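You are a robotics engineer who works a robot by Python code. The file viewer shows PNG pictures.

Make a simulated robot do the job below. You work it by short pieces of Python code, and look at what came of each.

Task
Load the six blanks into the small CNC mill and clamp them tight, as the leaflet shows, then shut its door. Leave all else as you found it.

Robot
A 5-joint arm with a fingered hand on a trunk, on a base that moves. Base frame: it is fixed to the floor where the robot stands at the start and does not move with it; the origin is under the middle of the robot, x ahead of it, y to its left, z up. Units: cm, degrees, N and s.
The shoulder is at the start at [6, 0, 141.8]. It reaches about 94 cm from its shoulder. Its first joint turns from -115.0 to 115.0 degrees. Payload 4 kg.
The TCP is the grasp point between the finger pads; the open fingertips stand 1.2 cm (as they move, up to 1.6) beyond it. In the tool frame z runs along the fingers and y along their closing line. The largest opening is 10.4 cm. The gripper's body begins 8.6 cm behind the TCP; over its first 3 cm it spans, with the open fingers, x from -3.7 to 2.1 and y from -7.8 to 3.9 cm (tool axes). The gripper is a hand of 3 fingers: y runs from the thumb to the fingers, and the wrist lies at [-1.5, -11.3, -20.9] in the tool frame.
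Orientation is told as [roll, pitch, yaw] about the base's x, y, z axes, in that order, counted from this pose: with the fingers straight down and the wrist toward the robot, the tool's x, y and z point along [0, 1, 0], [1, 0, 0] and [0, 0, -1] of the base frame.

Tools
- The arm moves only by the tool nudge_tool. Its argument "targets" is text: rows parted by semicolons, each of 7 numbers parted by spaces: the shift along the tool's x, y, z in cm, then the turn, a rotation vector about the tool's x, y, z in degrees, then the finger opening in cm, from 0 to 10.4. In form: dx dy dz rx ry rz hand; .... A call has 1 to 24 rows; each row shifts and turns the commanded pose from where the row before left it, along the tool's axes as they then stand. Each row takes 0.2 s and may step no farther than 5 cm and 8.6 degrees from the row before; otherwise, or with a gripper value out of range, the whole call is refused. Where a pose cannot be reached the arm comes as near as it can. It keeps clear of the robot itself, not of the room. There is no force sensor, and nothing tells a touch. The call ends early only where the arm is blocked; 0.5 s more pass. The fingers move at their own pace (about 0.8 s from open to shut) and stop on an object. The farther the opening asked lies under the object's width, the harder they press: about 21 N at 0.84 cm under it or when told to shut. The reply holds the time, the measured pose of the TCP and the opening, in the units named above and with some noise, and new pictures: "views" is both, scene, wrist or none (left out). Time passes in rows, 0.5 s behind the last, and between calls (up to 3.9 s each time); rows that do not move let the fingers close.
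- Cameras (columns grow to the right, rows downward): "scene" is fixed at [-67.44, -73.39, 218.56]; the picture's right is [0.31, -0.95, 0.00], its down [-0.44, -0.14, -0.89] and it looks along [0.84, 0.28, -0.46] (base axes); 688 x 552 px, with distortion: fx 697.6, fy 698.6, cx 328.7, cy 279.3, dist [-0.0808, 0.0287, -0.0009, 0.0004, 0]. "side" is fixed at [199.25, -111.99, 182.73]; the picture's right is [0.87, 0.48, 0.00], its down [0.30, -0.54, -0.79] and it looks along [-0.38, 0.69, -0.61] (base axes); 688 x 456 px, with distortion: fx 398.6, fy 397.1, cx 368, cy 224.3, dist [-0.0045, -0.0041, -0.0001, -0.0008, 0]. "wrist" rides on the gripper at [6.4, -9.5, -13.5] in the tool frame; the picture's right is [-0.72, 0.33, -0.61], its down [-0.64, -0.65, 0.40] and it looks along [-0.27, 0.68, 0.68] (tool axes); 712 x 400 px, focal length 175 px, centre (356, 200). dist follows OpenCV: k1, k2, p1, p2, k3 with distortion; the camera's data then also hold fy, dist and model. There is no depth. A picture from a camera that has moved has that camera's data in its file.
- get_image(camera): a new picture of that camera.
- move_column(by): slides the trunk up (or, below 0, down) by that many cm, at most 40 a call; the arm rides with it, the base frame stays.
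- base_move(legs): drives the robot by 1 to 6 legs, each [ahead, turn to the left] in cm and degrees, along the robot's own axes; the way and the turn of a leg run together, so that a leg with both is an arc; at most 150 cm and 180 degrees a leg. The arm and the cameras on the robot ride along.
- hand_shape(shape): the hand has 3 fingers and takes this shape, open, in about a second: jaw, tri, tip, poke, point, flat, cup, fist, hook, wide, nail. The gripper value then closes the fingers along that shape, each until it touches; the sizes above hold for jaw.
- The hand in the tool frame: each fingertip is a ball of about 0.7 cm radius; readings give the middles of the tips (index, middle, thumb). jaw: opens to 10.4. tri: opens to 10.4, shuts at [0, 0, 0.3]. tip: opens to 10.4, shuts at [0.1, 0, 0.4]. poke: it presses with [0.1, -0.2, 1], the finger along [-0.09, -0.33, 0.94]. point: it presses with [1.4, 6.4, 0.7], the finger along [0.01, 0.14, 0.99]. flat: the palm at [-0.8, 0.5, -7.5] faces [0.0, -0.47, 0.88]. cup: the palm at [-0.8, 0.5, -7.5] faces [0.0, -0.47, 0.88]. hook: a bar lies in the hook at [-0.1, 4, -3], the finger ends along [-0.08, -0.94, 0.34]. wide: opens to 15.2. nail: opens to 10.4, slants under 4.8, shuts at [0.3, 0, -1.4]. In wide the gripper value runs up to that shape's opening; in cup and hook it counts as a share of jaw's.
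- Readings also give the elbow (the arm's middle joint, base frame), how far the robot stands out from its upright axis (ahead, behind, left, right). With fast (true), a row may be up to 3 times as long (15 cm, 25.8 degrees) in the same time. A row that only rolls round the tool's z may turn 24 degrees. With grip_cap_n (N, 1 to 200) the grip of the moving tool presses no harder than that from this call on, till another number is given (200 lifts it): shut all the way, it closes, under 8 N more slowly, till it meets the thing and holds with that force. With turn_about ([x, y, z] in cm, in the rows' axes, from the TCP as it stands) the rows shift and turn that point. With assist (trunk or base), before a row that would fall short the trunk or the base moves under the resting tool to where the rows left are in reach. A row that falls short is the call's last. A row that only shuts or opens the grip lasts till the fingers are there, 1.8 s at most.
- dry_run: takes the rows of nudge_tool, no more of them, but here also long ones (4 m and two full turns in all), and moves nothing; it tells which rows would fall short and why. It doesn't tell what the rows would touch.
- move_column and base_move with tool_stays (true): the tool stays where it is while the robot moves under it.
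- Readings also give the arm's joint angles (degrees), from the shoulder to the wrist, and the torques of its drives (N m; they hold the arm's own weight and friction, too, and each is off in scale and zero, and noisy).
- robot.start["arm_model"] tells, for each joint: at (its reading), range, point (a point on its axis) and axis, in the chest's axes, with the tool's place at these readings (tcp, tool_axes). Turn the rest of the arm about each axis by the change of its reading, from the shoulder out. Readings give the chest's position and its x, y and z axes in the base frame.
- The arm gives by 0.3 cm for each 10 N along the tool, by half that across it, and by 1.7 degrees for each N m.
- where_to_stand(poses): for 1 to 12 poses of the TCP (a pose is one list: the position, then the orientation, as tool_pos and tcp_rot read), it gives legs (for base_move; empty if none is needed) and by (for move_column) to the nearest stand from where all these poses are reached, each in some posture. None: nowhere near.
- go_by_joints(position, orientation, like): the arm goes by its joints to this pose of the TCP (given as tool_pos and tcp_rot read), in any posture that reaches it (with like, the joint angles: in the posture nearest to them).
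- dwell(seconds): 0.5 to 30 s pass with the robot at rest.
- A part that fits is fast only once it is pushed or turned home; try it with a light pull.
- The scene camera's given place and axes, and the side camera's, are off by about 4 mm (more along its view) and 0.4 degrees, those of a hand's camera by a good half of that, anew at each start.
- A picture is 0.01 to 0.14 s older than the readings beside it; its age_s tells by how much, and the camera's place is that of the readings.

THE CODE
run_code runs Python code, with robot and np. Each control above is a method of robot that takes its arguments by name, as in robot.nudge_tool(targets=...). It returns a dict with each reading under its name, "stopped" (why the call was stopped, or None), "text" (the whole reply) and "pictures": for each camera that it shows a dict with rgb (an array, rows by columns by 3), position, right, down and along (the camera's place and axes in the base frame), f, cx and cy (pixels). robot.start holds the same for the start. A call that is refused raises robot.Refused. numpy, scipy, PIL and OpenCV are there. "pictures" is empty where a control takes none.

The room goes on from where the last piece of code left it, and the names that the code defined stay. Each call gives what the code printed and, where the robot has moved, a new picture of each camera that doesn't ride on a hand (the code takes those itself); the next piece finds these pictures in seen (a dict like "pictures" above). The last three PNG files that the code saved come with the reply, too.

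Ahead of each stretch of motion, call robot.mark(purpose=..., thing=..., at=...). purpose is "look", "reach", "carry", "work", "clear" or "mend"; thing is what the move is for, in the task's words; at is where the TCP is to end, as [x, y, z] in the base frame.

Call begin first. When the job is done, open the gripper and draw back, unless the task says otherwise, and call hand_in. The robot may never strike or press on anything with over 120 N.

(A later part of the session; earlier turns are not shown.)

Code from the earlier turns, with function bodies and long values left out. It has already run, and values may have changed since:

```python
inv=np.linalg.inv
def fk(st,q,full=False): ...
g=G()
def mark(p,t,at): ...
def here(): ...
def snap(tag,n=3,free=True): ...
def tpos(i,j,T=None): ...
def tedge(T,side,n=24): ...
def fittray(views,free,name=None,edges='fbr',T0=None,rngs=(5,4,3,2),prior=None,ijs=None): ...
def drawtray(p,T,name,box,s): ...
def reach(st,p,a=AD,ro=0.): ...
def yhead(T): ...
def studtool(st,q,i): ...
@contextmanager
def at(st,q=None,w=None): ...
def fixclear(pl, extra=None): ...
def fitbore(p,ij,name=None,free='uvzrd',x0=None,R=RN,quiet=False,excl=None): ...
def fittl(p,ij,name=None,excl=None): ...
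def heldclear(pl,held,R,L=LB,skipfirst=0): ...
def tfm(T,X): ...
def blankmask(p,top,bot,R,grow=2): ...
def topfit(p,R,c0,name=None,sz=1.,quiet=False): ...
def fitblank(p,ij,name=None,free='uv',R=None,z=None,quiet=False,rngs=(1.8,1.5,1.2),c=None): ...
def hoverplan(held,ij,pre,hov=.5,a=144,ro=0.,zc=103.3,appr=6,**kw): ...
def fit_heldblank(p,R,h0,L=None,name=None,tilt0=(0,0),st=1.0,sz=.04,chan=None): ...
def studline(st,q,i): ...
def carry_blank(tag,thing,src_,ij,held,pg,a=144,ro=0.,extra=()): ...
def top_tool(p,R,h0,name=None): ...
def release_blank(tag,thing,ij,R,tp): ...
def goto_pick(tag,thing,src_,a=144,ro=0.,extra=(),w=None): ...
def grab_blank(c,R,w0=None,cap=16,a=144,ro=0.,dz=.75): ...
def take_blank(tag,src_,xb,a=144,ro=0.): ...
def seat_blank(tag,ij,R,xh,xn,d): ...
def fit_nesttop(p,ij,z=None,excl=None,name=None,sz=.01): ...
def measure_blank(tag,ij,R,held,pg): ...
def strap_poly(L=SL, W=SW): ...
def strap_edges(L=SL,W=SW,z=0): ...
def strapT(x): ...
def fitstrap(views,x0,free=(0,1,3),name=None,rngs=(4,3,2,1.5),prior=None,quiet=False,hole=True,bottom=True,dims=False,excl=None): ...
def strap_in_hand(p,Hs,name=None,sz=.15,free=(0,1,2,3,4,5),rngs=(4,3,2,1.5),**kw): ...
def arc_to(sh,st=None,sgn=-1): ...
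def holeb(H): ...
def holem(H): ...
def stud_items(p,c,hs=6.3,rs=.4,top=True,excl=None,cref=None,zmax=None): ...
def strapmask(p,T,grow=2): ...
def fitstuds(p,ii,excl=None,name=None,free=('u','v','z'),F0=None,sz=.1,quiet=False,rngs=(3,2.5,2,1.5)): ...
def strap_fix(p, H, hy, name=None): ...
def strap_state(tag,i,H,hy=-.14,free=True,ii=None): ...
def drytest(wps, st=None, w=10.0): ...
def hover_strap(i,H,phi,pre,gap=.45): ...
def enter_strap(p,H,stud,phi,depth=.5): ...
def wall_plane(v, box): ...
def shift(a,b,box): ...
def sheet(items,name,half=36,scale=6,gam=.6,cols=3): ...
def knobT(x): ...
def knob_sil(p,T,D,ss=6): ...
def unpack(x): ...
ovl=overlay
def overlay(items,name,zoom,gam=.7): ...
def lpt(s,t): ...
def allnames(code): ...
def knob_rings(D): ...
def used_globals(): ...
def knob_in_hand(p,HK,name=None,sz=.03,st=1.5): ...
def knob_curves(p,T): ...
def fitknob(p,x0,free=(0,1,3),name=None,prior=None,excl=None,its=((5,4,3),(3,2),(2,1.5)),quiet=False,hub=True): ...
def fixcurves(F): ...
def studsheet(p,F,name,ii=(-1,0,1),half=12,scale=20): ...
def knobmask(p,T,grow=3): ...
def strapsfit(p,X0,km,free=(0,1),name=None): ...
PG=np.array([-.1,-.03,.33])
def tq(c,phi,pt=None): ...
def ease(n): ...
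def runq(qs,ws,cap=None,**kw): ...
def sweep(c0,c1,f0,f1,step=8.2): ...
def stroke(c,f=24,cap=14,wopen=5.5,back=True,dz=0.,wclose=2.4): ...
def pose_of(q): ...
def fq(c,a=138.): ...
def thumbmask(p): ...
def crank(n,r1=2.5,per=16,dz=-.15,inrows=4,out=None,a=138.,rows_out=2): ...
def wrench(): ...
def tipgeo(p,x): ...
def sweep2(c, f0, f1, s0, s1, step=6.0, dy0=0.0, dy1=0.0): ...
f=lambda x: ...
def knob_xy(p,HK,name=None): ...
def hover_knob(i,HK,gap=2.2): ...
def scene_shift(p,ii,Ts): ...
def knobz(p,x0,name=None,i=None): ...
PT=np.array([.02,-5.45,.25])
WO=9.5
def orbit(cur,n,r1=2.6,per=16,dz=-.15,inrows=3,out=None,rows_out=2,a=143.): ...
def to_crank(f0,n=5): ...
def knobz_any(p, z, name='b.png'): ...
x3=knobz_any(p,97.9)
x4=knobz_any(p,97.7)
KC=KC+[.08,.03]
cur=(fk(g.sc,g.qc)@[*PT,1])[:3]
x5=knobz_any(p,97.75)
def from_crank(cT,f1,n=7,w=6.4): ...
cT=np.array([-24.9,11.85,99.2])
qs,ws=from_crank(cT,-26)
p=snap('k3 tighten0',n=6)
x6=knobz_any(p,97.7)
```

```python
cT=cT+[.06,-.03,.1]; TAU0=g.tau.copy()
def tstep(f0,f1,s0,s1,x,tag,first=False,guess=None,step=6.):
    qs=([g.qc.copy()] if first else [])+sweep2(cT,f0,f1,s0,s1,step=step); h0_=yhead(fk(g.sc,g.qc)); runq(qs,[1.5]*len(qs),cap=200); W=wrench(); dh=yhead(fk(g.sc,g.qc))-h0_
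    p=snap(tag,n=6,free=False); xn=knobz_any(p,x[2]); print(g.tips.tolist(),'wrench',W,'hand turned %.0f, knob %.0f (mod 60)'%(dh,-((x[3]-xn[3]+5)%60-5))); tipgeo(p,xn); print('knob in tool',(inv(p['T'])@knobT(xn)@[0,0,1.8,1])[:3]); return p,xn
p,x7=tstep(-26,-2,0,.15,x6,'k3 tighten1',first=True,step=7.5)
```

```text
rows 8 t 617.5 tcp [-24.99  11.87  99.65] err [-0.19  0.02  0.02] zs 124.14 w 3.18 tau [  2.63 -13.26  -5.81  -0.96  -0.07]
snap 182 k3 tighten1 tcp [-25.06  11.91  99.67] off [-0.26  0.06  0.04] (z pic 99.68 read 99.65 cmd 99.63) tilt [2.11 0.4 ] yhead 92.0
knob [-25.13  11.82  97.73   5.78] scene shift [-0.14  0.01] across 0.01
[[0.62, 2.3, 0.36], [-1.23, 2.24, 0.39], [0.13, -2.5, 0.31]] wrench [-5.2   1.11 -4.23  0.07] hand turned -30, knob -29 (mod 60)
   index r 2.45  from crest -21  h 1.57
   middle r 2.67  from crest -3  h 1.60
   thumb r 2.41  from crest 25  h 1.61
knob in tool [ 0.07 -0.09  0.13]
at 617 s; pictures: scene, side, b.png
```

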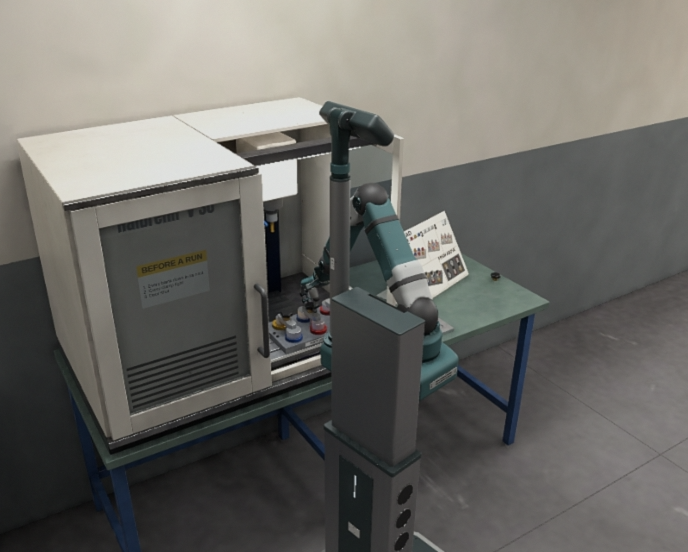

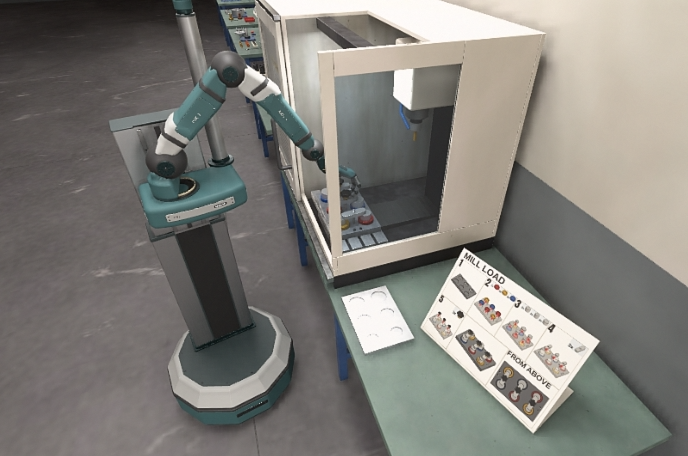

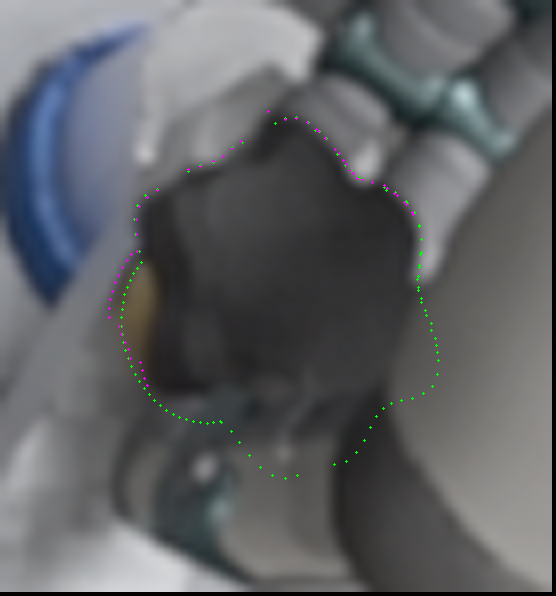

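```python
mark('work','second star knob: spin it down',here()); g.crank['z']=99.5
qs,st_=to_crank(-2,n=3); qs+=orbit(st_,20,r1=2.3,per=15,dz=-.08); runq(qs,[WO]*len(qs)); print(g.tips.tolist(),'wrench',wrench())
p=snap('k3 crank5',n=6,free=False); x8=knobz_any(p,97.65,'a.png'); tipgeo(p,x8)
cur=(fk(g.sc,g.qc)@[*PT,1])[:3]; qs=orbit(cur,10,r1=2.3,inrows=1,per=15,dz=0); runq(qs,[WO]*len(qs)); print(g.tips.tolist(),'wrench',wrench())
p=snap('k3 crank6',n=6,free=False); x9=knobz_any(p,97.65); tipgeo(p,x9)
```

```text
ends at angle 149
rows 24 t 623.7 tcp [-27.15  18.29  99.75] err [-0.25 -0.23  0.11] zs 124.07 w 8.86 tau [  4.33 -13.    -7.24  -1.07  -0.54]
[[0.63, 5.44, 0.39], [-1.21, 5.34, 0.37], [0.49, -5.25, 0.14]] wrench [-8.07 -0.87 -3.13 -0.4 ]
snap 183 k3 crank5 tcp [-27.09  18.44  99.66] off [-0.19 -0.08  0.02] (z pic 99.61 read 99.75 cmd 99.64) tilt [-0.3  -0.11] yhead 90.6
knob [-25.21  11.81  97.67  16.3 ] scene shift [-0.21 -0.04] across 0.05
   index r 12.33  from crest 26  h 1.59
   middle r 12.00  from crest 17  h 1.60
   thumb r 2.70  from crest 13  h 1.86
ends at angle 269
rows 10 t 626.4 tcp [-24.85  14.9   99.86] err [-0.07 -0.13  0.22] zs 124.16 w 9.47 tau [ -0.5  -12.17  -6.98  -1.25   0.02]
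[[0.57, 5.39, 0.3], [-1.21, 5.34, 0.37], [0.43, -5.94, 0.24]] wrench [ 0.1  -2.52 -0.93 -0.09]
snap 184 k3 crank6 tcp [-25.04  14.94  99.78] off [-0.26 -0.09  0.14] (z pic 99.74 read 99.86 cmd 99.64) tilt [-0.04  0.04] yhead 89.1
knob [-25.05  11.89  97.5   45.  ] scene shift [-0.07  0.1 ] across -0.01
   index r 8.46  from crest -12  h 1.99
   middle r 8.47  from crest -24  h 1.92
   thumb r 2.93  from crest -25  h 2.04
at 626 s; pictures: scene, side, a.png, b.png
```

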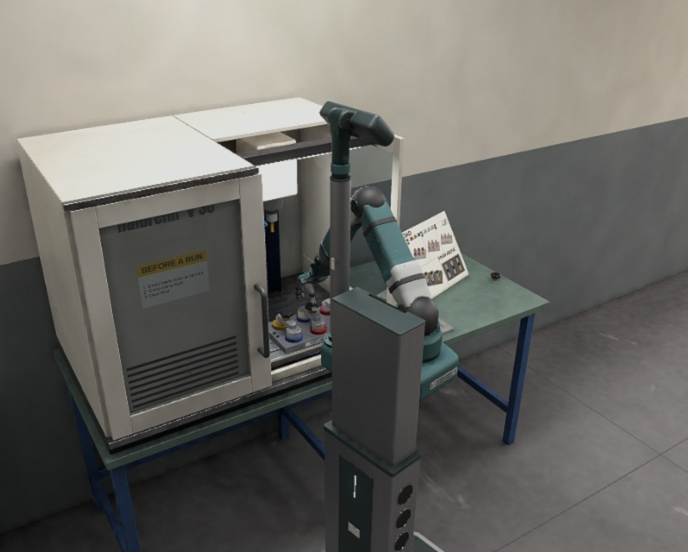

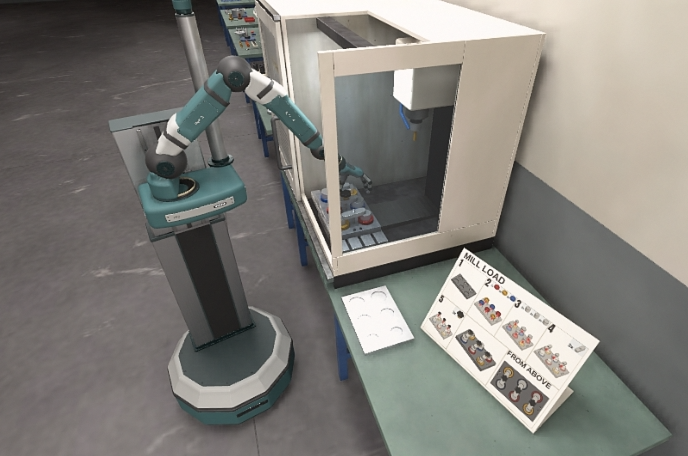

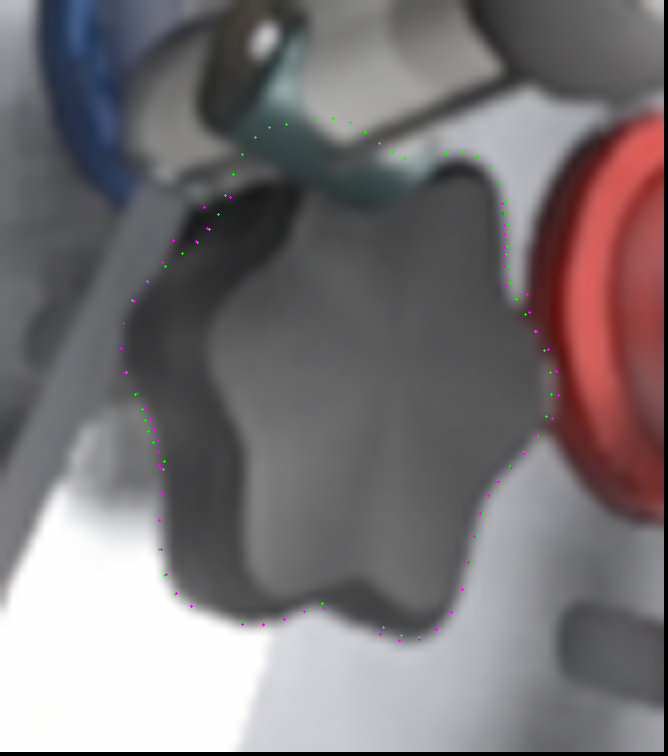

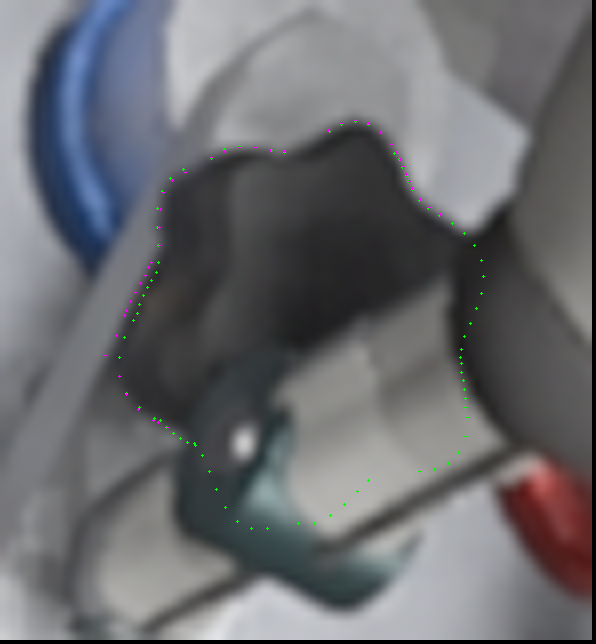

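```python
cT=np.array([-24.86,11.85,99.38]); mark('work','second star knob: tighten it',cT)
qs,ws=from_crank(cT,-27); runq(qs,ws); TAU0=g.tau.copy()
p=snap('k3 tighten2',n=6); x10=knobz_any(p,97.6,'a.png'); print(g.tips.tolist(),(inv(p['T'])@knobT(x10)@[0,0,1.85,1])[:3])
p,x11=tstep(-27,-3,0,.3,x10,'k3 tighten3',first=True,step=7.5)
```

```text
rows 8 t 628.5 tcp [-25.23  11.78  99.72] err [-0.15  0.04  0.09] zs 124.16 w 6.17 tau [ -0.46 -11.    -5.02  -0.69   0.05]
snap 185 k3 tighten2 tcp [-25.44  11.77  99.7 ] off [-0.37  0.02  0.08] (z pic 99.82 read 99.72 cmd 99.63) tilt [21.64 14.13] yhead 123.0
knob [-25.32  11.94  97.54  52.03] scene shift [-0.2   0.09] across 0.15
[[0.58, 3.65, 0.42], [-1.07, 3.89, 0.41], [0.03, -3.68, 0.21]] [-0.03  0.08  0.37]
rows 7 t 630.9 tcp [-25.01  11.86  99.58] err [-0.34 -0.03 -0.12] zs 124.09 w 3.0 tau [  2.12 -12.63  -5.62  -0.7    0.09]
snap 186 k3 tighten3 tcp [-25.12  11.98  99.56] off [-0.44  0.09 -0.14] (z pic 99.56 read 99.58 cmd 99.70) tilt [2.95 0.45] yhead 93.5
knob [-25.    11.96  97.59  26.21] scene shift [-0.08  0.2 ] across -0.07
[[0.81, 2.24, 0.37], [-1.27, 2.23, 0.34], [-0.32, -2.59, 0.27]] wrench [-4.17  1.8  -3.76  0.24] hand turned -30, knob -26 (mod 60)
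   index r 2.44  from crest 29  h 1.58
   middle r 2.54  from crest -20  h 1.71
   thumb r 2.57  from crest 12  h 1.71
knob in tool [-0.11 -0.03  0.18]
at 631 s; pictures: scene, side, a.png, b.png
```

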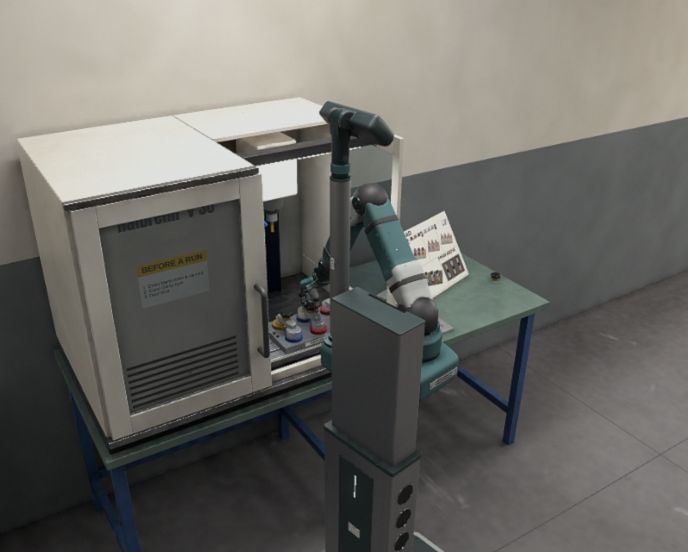

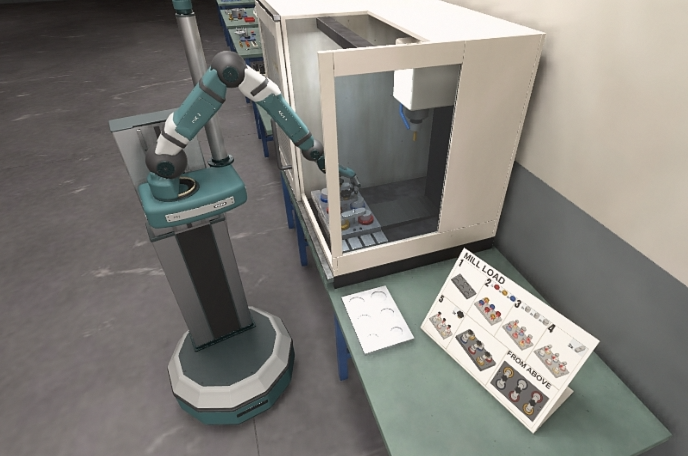

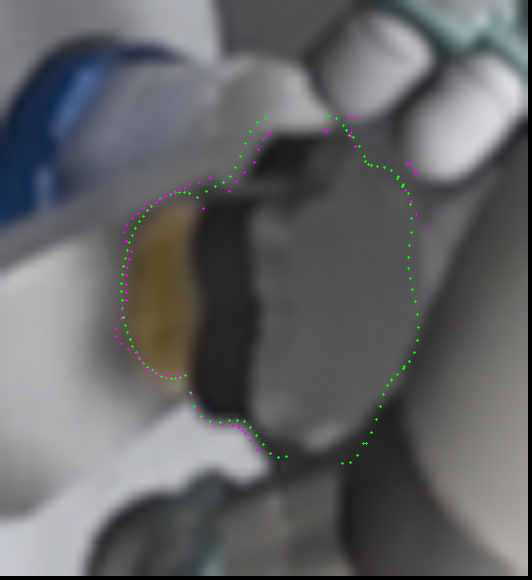

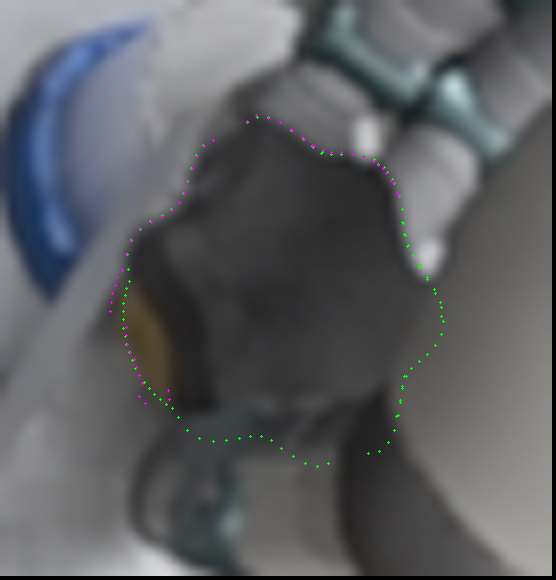

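```python
p,x12=tstep(-3,25,.3,.6,x11,'k3 tighten4',step=6.5)
```

```text
rows 8 t 632.9 tcp [-24.77  11.78  99.67] err [-0.48  0.25 -0.05] zs 124.05 w 2.98 tau [  2.32 -12.32  -3.98  -0.93   0.3 ]
snap 187 k3 tighten4 tcp [-24.83  11.8   99.65] off [-0.54  0.27 -0.07] (z pic 99.63 read 99.67 cmd 99.72) tilt [-20.4   12.89] yhead 57.8
knob [-25.05  11.97  97.56  55.01] scene shift [-0.1   0.18] across -0.03
[[0.74, 2.41, 0.53], [-1.1, 2.13, 0.4], [-0.1, -2.63, 0.28]] wrench [-4.18  3.49 -4.23  0.45] hand turned -36, knob -31 (mod 60)
   index r 2.46  from crest 17  h 1.93
   middle r 2.37  from crest -25  h 1.27
   thumb r 2.67  from crest 8  h 1.80
knob in tool [0.12 0.03 0.38]
at 633 s; pictures: scene, side, b.png
```

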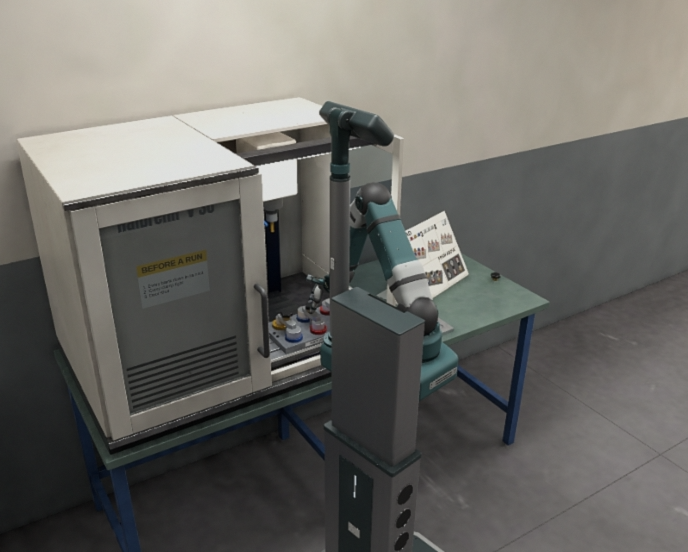

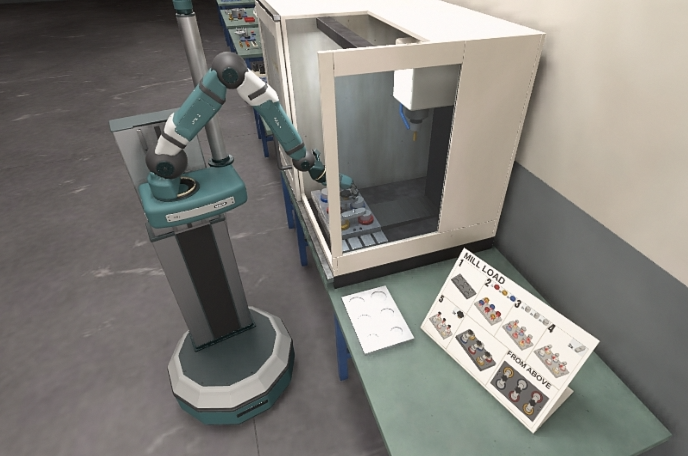

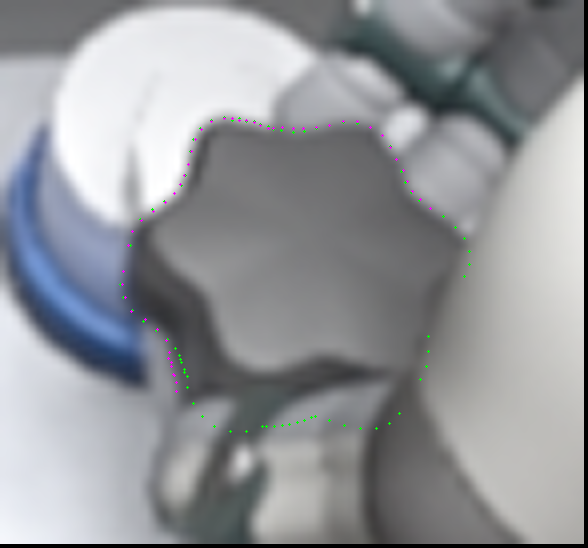

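```python
cT=cT+[0,0,.08]
qs=[g.qc.copy()]+sweep2(cT,25,-31,.4,.35,step=8.2); runq(qs,[6.2]*len(qs)); TAU0=g.tau.copy()
p,x13=tstep(-31,0,.35,.7,x12,'k3 tighten5',first=True,step=6.5)
```

```text
Traceback (most recent call last):
  File "code268", line 2, in <module>
    qs=[g.qc.copy()]+sweep2(cT,25,-31,.4,.35,step=8.2); runq(qs,[6.2]*len(qs)); TAU0=g.tau.copy()
                                                        ~~~~^^^^^^^^^^^^^^^^^^
  File "code219", line 9, in runq
    assert all(v[0]>1.5 for v in c.values()); run(pl,cap,**kw)
                                              ~~~^^^^^^^^^^^^^
  File "code60", line 23, in run
    r=robot.nudge_tool(targets=txt(rows[a:b]),**kw); take(r); g.qc=qs[b].copy(); g.wc=float(ws[b-1])
Refused: row 6 steps farther than a row can; nothing moved
at 633 s; pictures: scene, side
```

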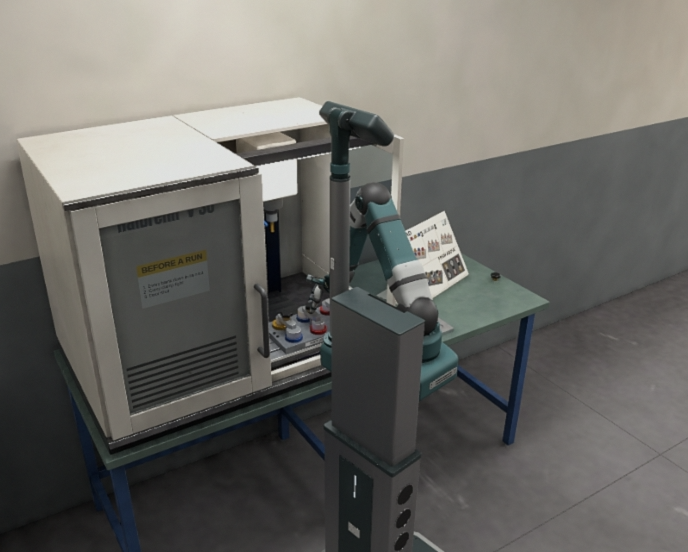

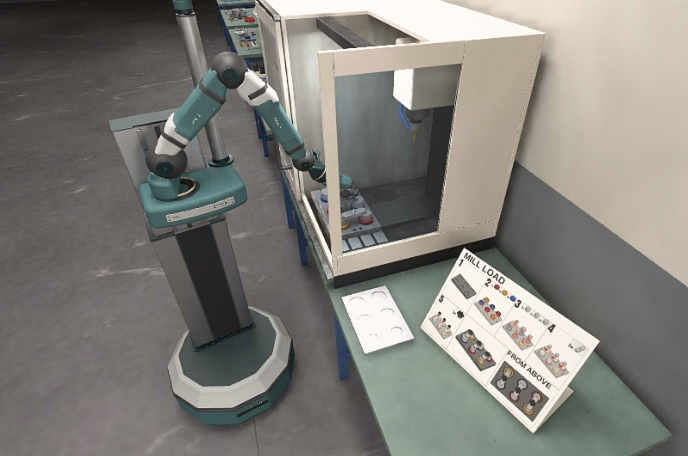

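```python
qs=[g.qc.copy()]+sweep2(cT,25,-31,.4,.35,step=7.4); runq(qs,[6.2]*len(qs)); TAU0=g.tau.copy()
p,x13=tstep(-31,0,.35,.7,x12,'k3 tighten5',first=True,step=6.5)
```

```text
rows 14 t 636.8 tcp [-24.9   11.82  99.72] err [-0.09 -0.11  0.03] zs 124.06 w 6.33 tau [ -0.63 -11.19  -4.91  -0.81   0.08]
rows 10 t 639.9 tcp [-24.69  11.88  99.58] err [-0.43  0.01 -0.21] zs 124.06 w 3.16 tau [ -2.35 -13.29  -6.05  -1.01   0.56]
snap 188 k3 tighten5 tcp [-24.73  12.03  99.57] off [-0.48  0.16 -0.22] (z pic 99.56 read 99.58 cmd 99.79) tilt [ 0.08 -0.  ] yhead 89.2
knob [-25.11  11.9   97.63  44.72] scene shift [-0.15  0.11] across -0.02
[[0.7, 2.45, 0.46], [-1.19, 2.12, 0.3], [-0.53, -2.45, 0.19]] wrench [ 3.77  1.02 -4.34  0.4 ] hand turned -38, knob -10 (mod 60)
   index r 2.61  from crest -8  h 1.47
   middle r 2.75  from crest 10  h 1.63
   thumb r 2.48  from crest 6  h 1.74
knob in tool [ 0.38 -0.14  0.13]
at 640 s; pictures: scene, side, b.png
```

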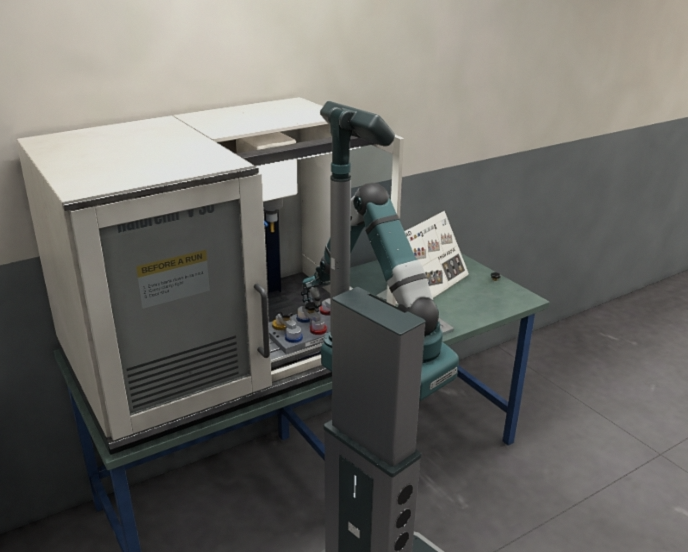

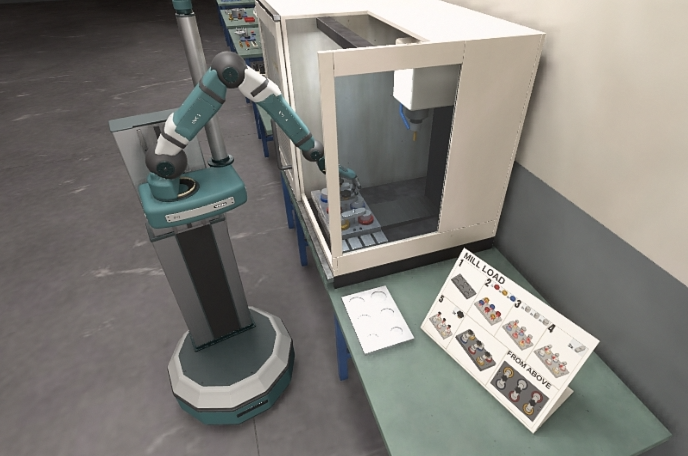

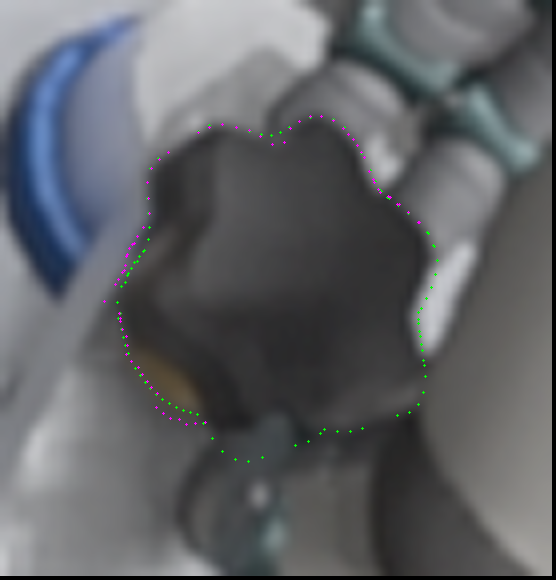

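```python
cT=cT+[-.12,0,.06]
qs=[g.qc.copy()]+sweep2(cT,0,-33,.3,-.05,step=7.4); runq(qs,[6.2]*len(qs)); TAU0=g.tau.copy()
p=snap('k3 tighten6',n=6); xx=knobz(p,x13,'a.png'); tipgeo(p,xx); print((inv(p['T'])@knobT(xx)@[0,0,1.8,1])[:3])
p,x14=tstep(-33,-3,-.05,.38,xx,'k3 tighten7',first=True,step=6.5)
```

```text
rows 9 t 642.9 tcp [-25.53  11.72  99.92] err [-0.29  0.05  0.18] zs 124.06 w 6.09 tau [ -0.67 -10.91  -4.57  -0.89   0.02]
snap 189 k3 tighten6 tcp [-25.43  11.79  99.82] off [-0.19  0.11  0.08] (z pic 99.90 read 99.92 cmd 99.74) tilt [24.4  19.59] yhead 128.5
knob [-25.18  11.95  97.56  42.89] scene shift [-0.1   0.12] across 0.11
   index r 3.87  from crest -25  h 1.63
   middle r 3.82  from crest 13  h 2.60
   thumb r 3.83  from crest 23  h 2.02
[ 0.   -0.03  0.55]
rows 9 t 645.8 tcp [-25.28  11.98  99.85] err [-0.56  0.09  0.01] zs 124.06 w 2.9 tau [ -2.31 -13.62  -6.98  -1.5    0.69]
snap 190 k3 tighten7 tcp [-25.36  11.93  99.83] off [-0.64  0.03 -0.02] (z pic 99.82 read 99.85 cmd 99.84) tilt [3.1  0.28] yhead 94.1
knob [-25.05  11.97  97.57  36.52] scene shift [-0.07  0.18] across -0.01
[[0.75, 2.08, 0.4], [-1.05, 2.32, 0.39], [-0.78, -2.7, 0.13]] wrench [ 3.99 -0.88 -4.66  0.6 ] hand turned -35, knob -6 (mod 60)
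   index r 2.30  from crest 24  h 1.82
   middle r 2.42  from crest -21  h 1.93
   thumb r 2.77  from crest 7  h 2.17
knob in tool [-0.29  0.03  0.47]
at 646 s; pictures: scene, side, a.png, b.png
```

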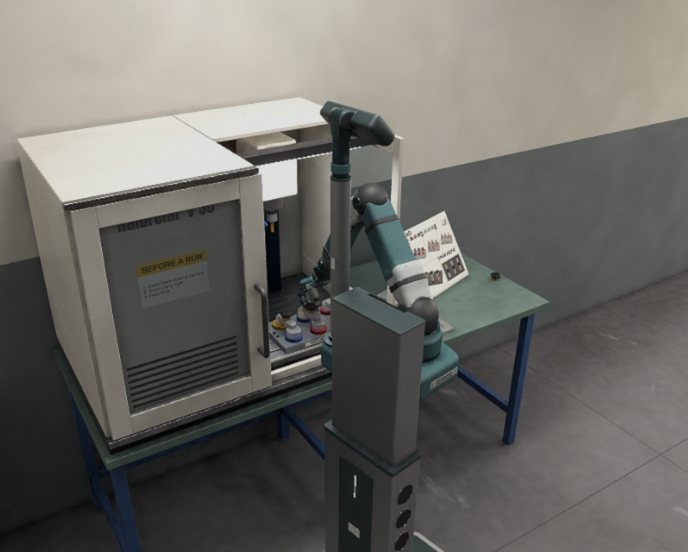

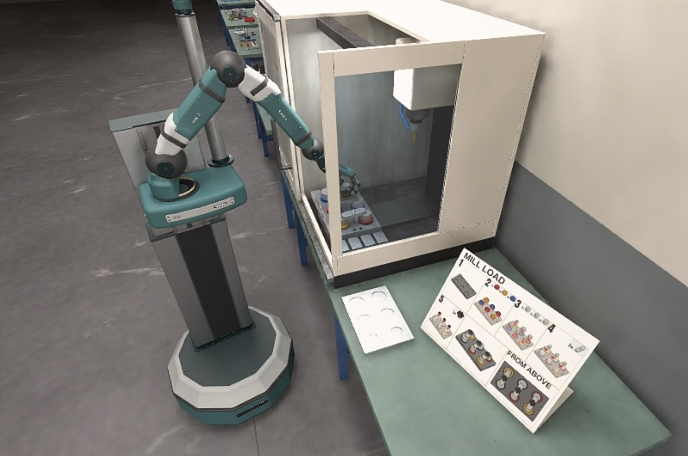

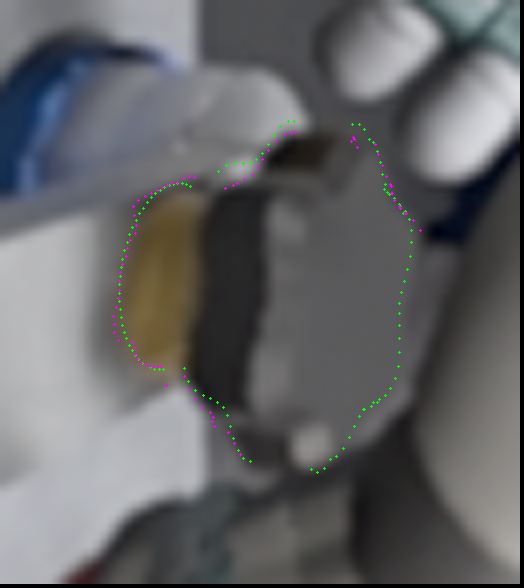

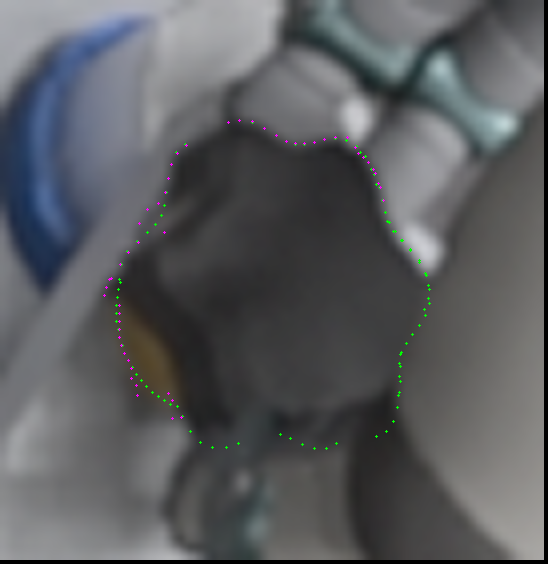

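```python
cT=cT+[0,0,-.12]
p,x15=tstep(-3,11,.45,.85,x14,'k3 tighten8',step=5)
```

```text
rows 6 t 647.3 tcp [-25.63  11.97  99.81] err [-1.44  0.32  0.07] zs 124.17 w 2.98 tau [ 14.57 -10.64  -2.06   0.47  -0.47]
snap 191 k3 tighten8 tcp [-25.62  12.11  99.75] off [-1.43  0.45  0.01] (z pic 99.72 read 99.81 cmd 99.74) tilt [-10.32   2.88] yhead 74.4
knob [-25.1   11.91  97.65  33.84] scene shift [-0.11  0.1 ] across 0.01
[[0.73, 2.02, 0.35], [-1.18, 2.3, 0.4], [0.15, -2.34, 0.26]] wrench [-26.16   9.29  -3.14   0.57] hand turned -20, knob -3 (mod 60)
   index r 2.47  from crest 13  h 1.89
   middle r 2.41  from crest 28  h 1.49
   thumb r 2.41  from crest 22  h 1.87
knob in tool [-0.6  -0.05  0.19]
at 647 s; pictures: scene, side, b.png
```

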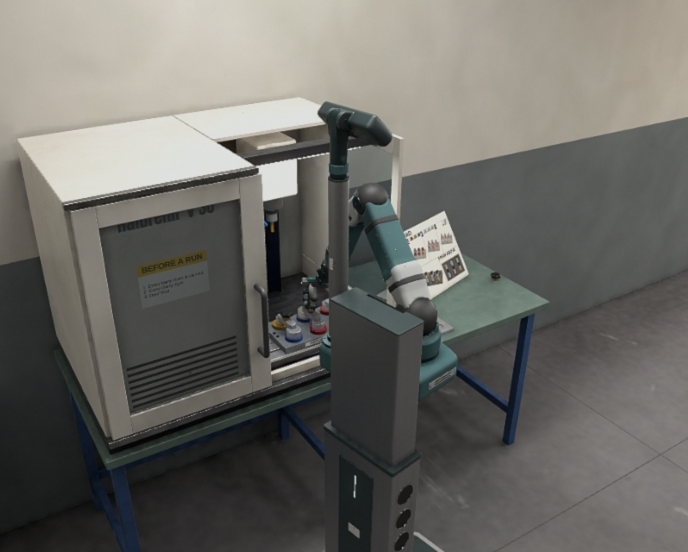

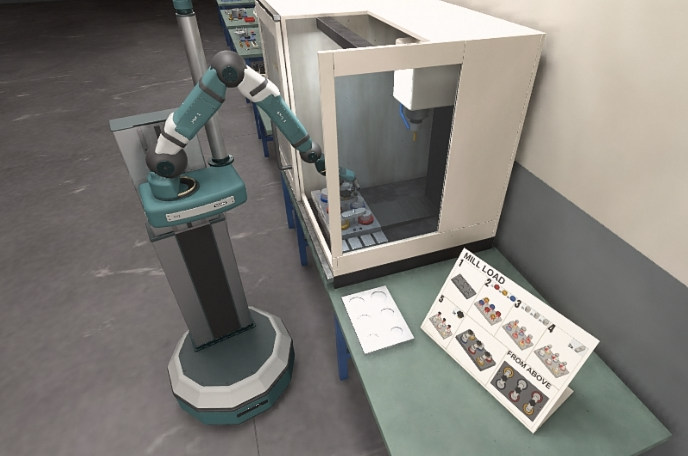

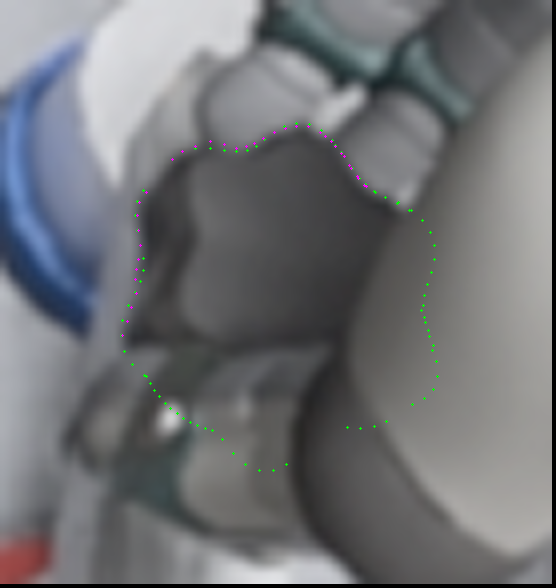

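```python
cT=cT+[0,0,-.08]
p,x16=tstep(11,27,.85,.85,x15,'k3 tighten9',step=5)
```

```text
rows 6 t 648.7 tcp [-25.61  12.    99.85] err [-1.4   0.64  0.19] zs 124.07 w 3.04 tau [12.95 -7.88  3.61  2.28 -0.2 ]
snap 192 k3 tighten9 tcp [-25.65  12.07  99.84] off [-1.44  0.71  0.18] (z pic 99.82 read 99.85 cmd 99.66) tilt [-21.41  14.27] yhead 56.9
knob [-25.07  12.    97.49  27.17] scene shift [-0.17  0.25] across -0.09
[[0.82, 2.09, 0.43], [-1.03, 2.56, 0.39], [-0.1, -2.33, 0.19]] wrench [-22.75  20.53  -2.71   0.92] hand turned -18, knob -7 (mod 60)
   index r 2.34  from crest 8  h 2.35
   middle r 2.32  from crest 24  h 1.56
   thumb r 2.63  from crest 18  h 2.13
knob in tool [-0.72  0.25  0.26]
at 649 s; pictures: scene, side, b.png
```

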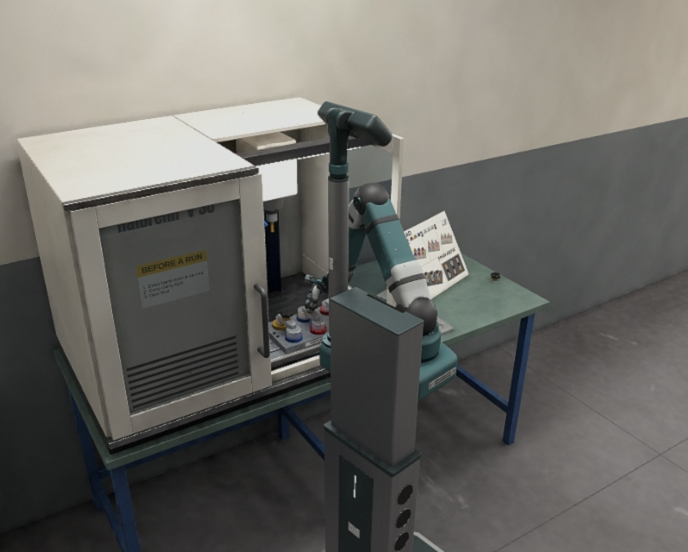

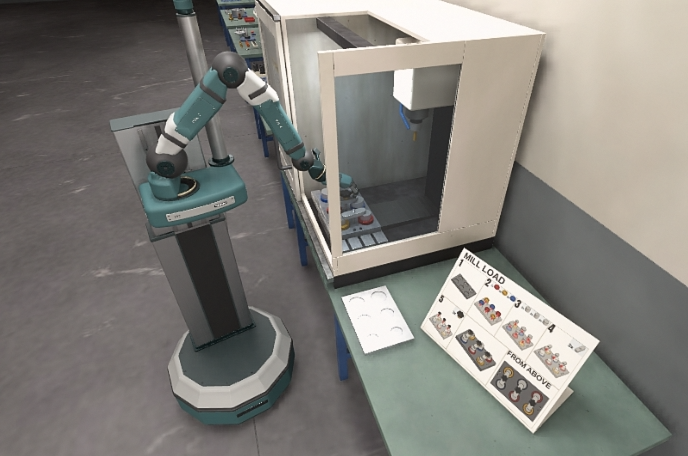

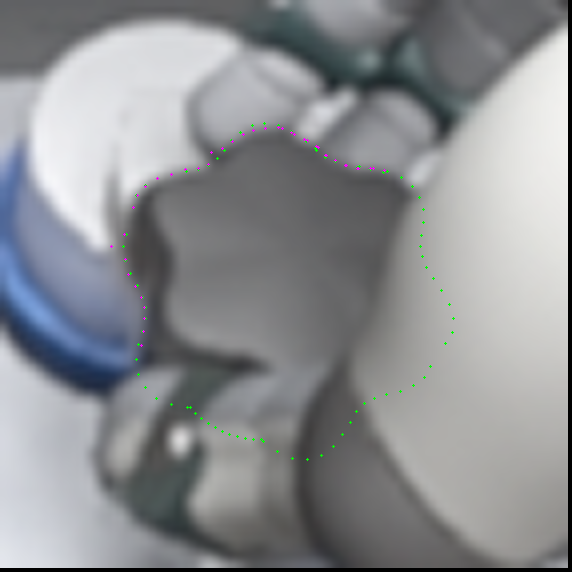

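```python
cT=cT+[0,0,-.1]
p,x17=tstep(27,39,.85,.9,x16,'k3 tighten10',step=4.5)
```

```text
rows 5 t 650.0 tcp [-24.87  11.65  99.64] err [-0.66  0.49  0.1 ] zs 124.07 w 3.1 tau [ 3.83 -9.28  0.78  0.29 -0.16]
snap 193 k3 tighten10 tcp [-24.85  11.6   99.51] off [-0.64  0.43 -0.03] (z pic 99.42 read 99.64 cmd 99.54) tilt [-26.45  24.74] yhead 46.7
knob [-25.05  11.72  97.73  28.29] scene shift [-0.42  0.05] across -0.38
[[0.61, 2.47, 0.39], [-1.12, 2.29, 0.42], [0.04, -2.35, 0.33]] wrench [-7.77 13.12 -3.55  0.17] hand turned -9, knob 1 (mod 60)
   index r 2.56  from crest 29  h 1.85
   middle r 2.47  from crest -1  h 0.73
   thumb r 2.31  from crest 18  h 1.55
knob in tool [ 0.19 -0.04  0.12]
at 650 s; pictures: scene, side, b.png
```

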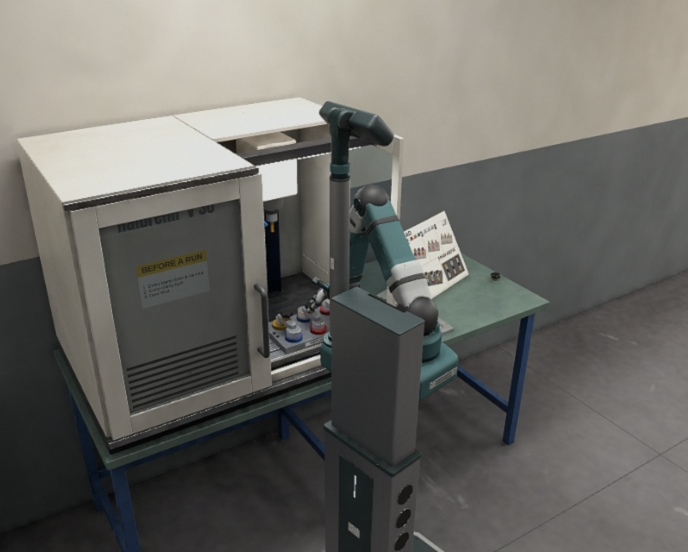

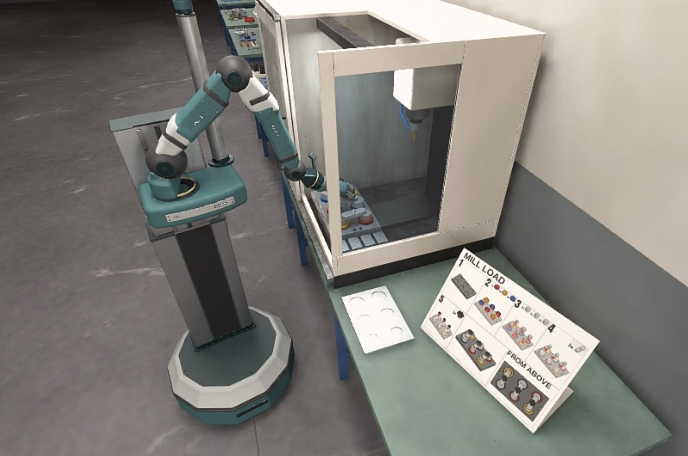

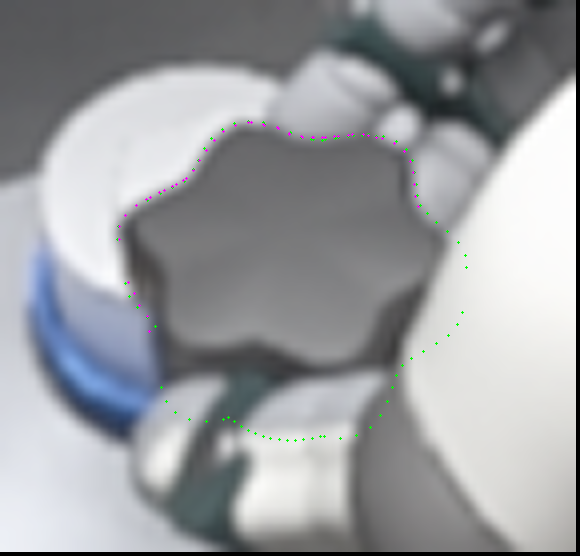

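```python
cT=np.array([-24.93,11.85,99.42]); c_old=(fk(g.sc,g.qc)@[*PG,1])[:3]
qs=[g.qc.copy()]+sweep2(cT,39,-19,.5,0,step=7.3); runq(qs,[6.2]*len(qs)); TAU0=g.tau.copy()
p=snap('k3 tighten11',n=6); xx=knobz(p,[*x16[:2],97.58,27.5],'a.png'); tipgeo(p,xx); print((inv(p['T'])@knobT(xx)@[0,0,1.8,1])[:3])
p,x18=tstep(-19,0,0,.5,xx,'k3 tighten12',first=True,step=6.)
```

```text
rows 15 t 654.2 tcp [-25.37  11.81  99.87] err [-0.25  0.02  0.17] zs 124.13 w 6.2 tau [ -0.63 -11.13  -5.41  -0.8    0.03]
snap 194 k3 tighten11 tcp [-25.37  11.83  99.74] off [-0.24  0.04  0.04] (z pic 99.76 read 99.87 cmd 99.70) tilt [17.04  7.87] yhead 114.8
knob [-25.1   11.94  97.57  27.78] scene shift [-0.15  0.15] across -0.04
   index r 3.93  from crest -21  h 1.55
   middle r 3.89  from crest 13  h 2.12
   thumb r 3.98  from crest 24  h 1.88
[-0.15 -0.01  0.44]
rows 8 t 657.7 tcp [-24.92  11.84  99.89] err [-0.39 -0.03  0.14] zs 124.13 w 2.94 tau [  1.32 -12.14  -6.22  -0.86   0.4 ]
snap 195 k3 tighten12 tcp [-24.9   11.93  99.83] off [-0.37  0.06  0.08] (z pic 99.80 read 99.89 cmd 99.75) tilt [0.37 0.09] yhead 89.6
knob [-25.01  11.88  97.7   25.82] scene shift [0.02 0.05] across 0.06
[[0.89, 2.23, 0.36], [-1.12, 2.06, 0.34], [-0.43, -2.47, 0.21]] wrench [-2.47  0.61 -2.19  0.56] hand turned -26, knob -2 (mod 60)
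   index r 2.41  from crest 23  h 1.77
   middle r 2.45  from crest -27  h 1.80
   thumb r 2.48  from crest 16  h 1.92
knob in tool [ 0.11 -0.05  0.33]
at 658 s; pictures: scene, side, a.png, b.png
```

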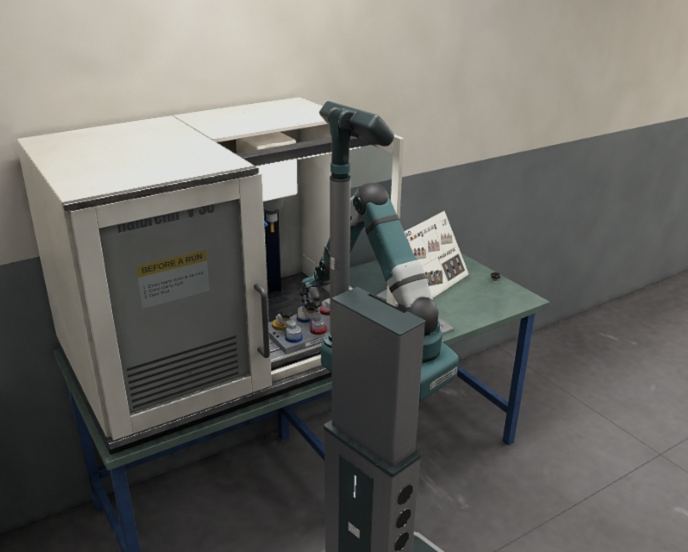

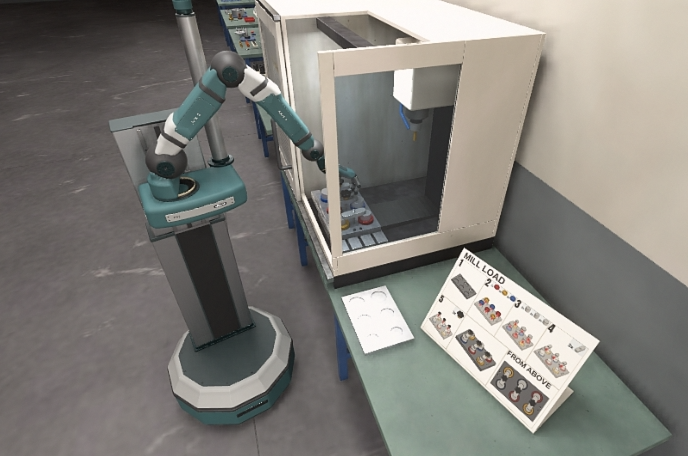

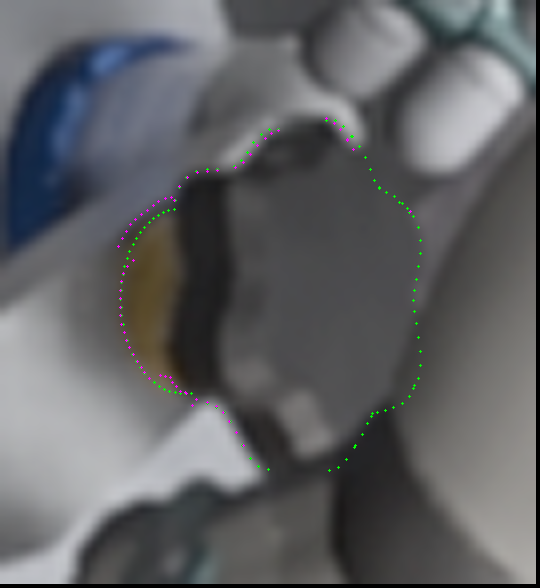

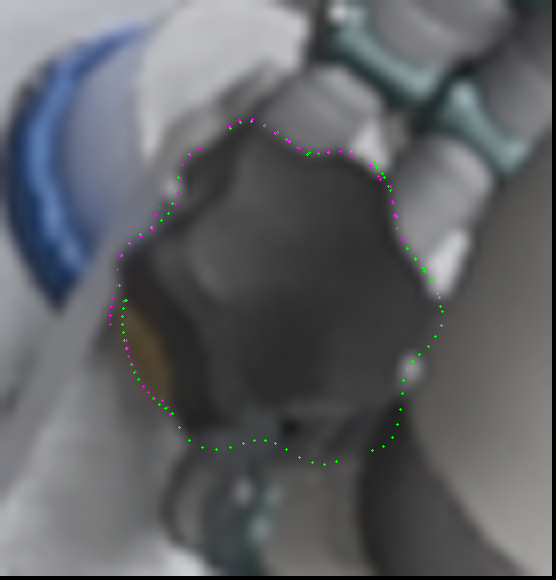

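```python
cT=cT+[0,0,-.1]
p,x19=tstep(0,10,.6,1.0,x18,'k3 tighten13',step=5)
```

```text
rows 5 t 659.2 tcp [-23.95  11.6   99.7 ] err [ 0.05 -0.03  0.04] zs 124.01 w 2.83 tau [ -4.35 -12.58  -7.36  -1.69   0.47]
snap 196 k3 tighten13 tcp [-23.95  11.66  99.71] off [0.04 0.03 0.04] (z pic 99.70 read 99.70 cmd 99.66) tilt [-9.39  2.68] yhead 74.7
knob [-24.93  11.83  97.63  15.74] scene shift [0.04 0.04] across -0.01
[[0.53, 2.39, 0.35], [-1.09, 1.74, 0.21], [0.17, -2.3, 0.28]] wrench [ 6.92 -3.93 -0.98  0.17] hand turned -14, knob -10 (mod 60)
   index r 2.51  from crest -10  h 1.83
   middle r 2.73  from crest 11  h 1.69
   thumb r 2.34  from crest 18  h 1.83
knob in tool [ 0.93 -0.09  0.44]
at 659 s; pictures: scene, side, b.png
```

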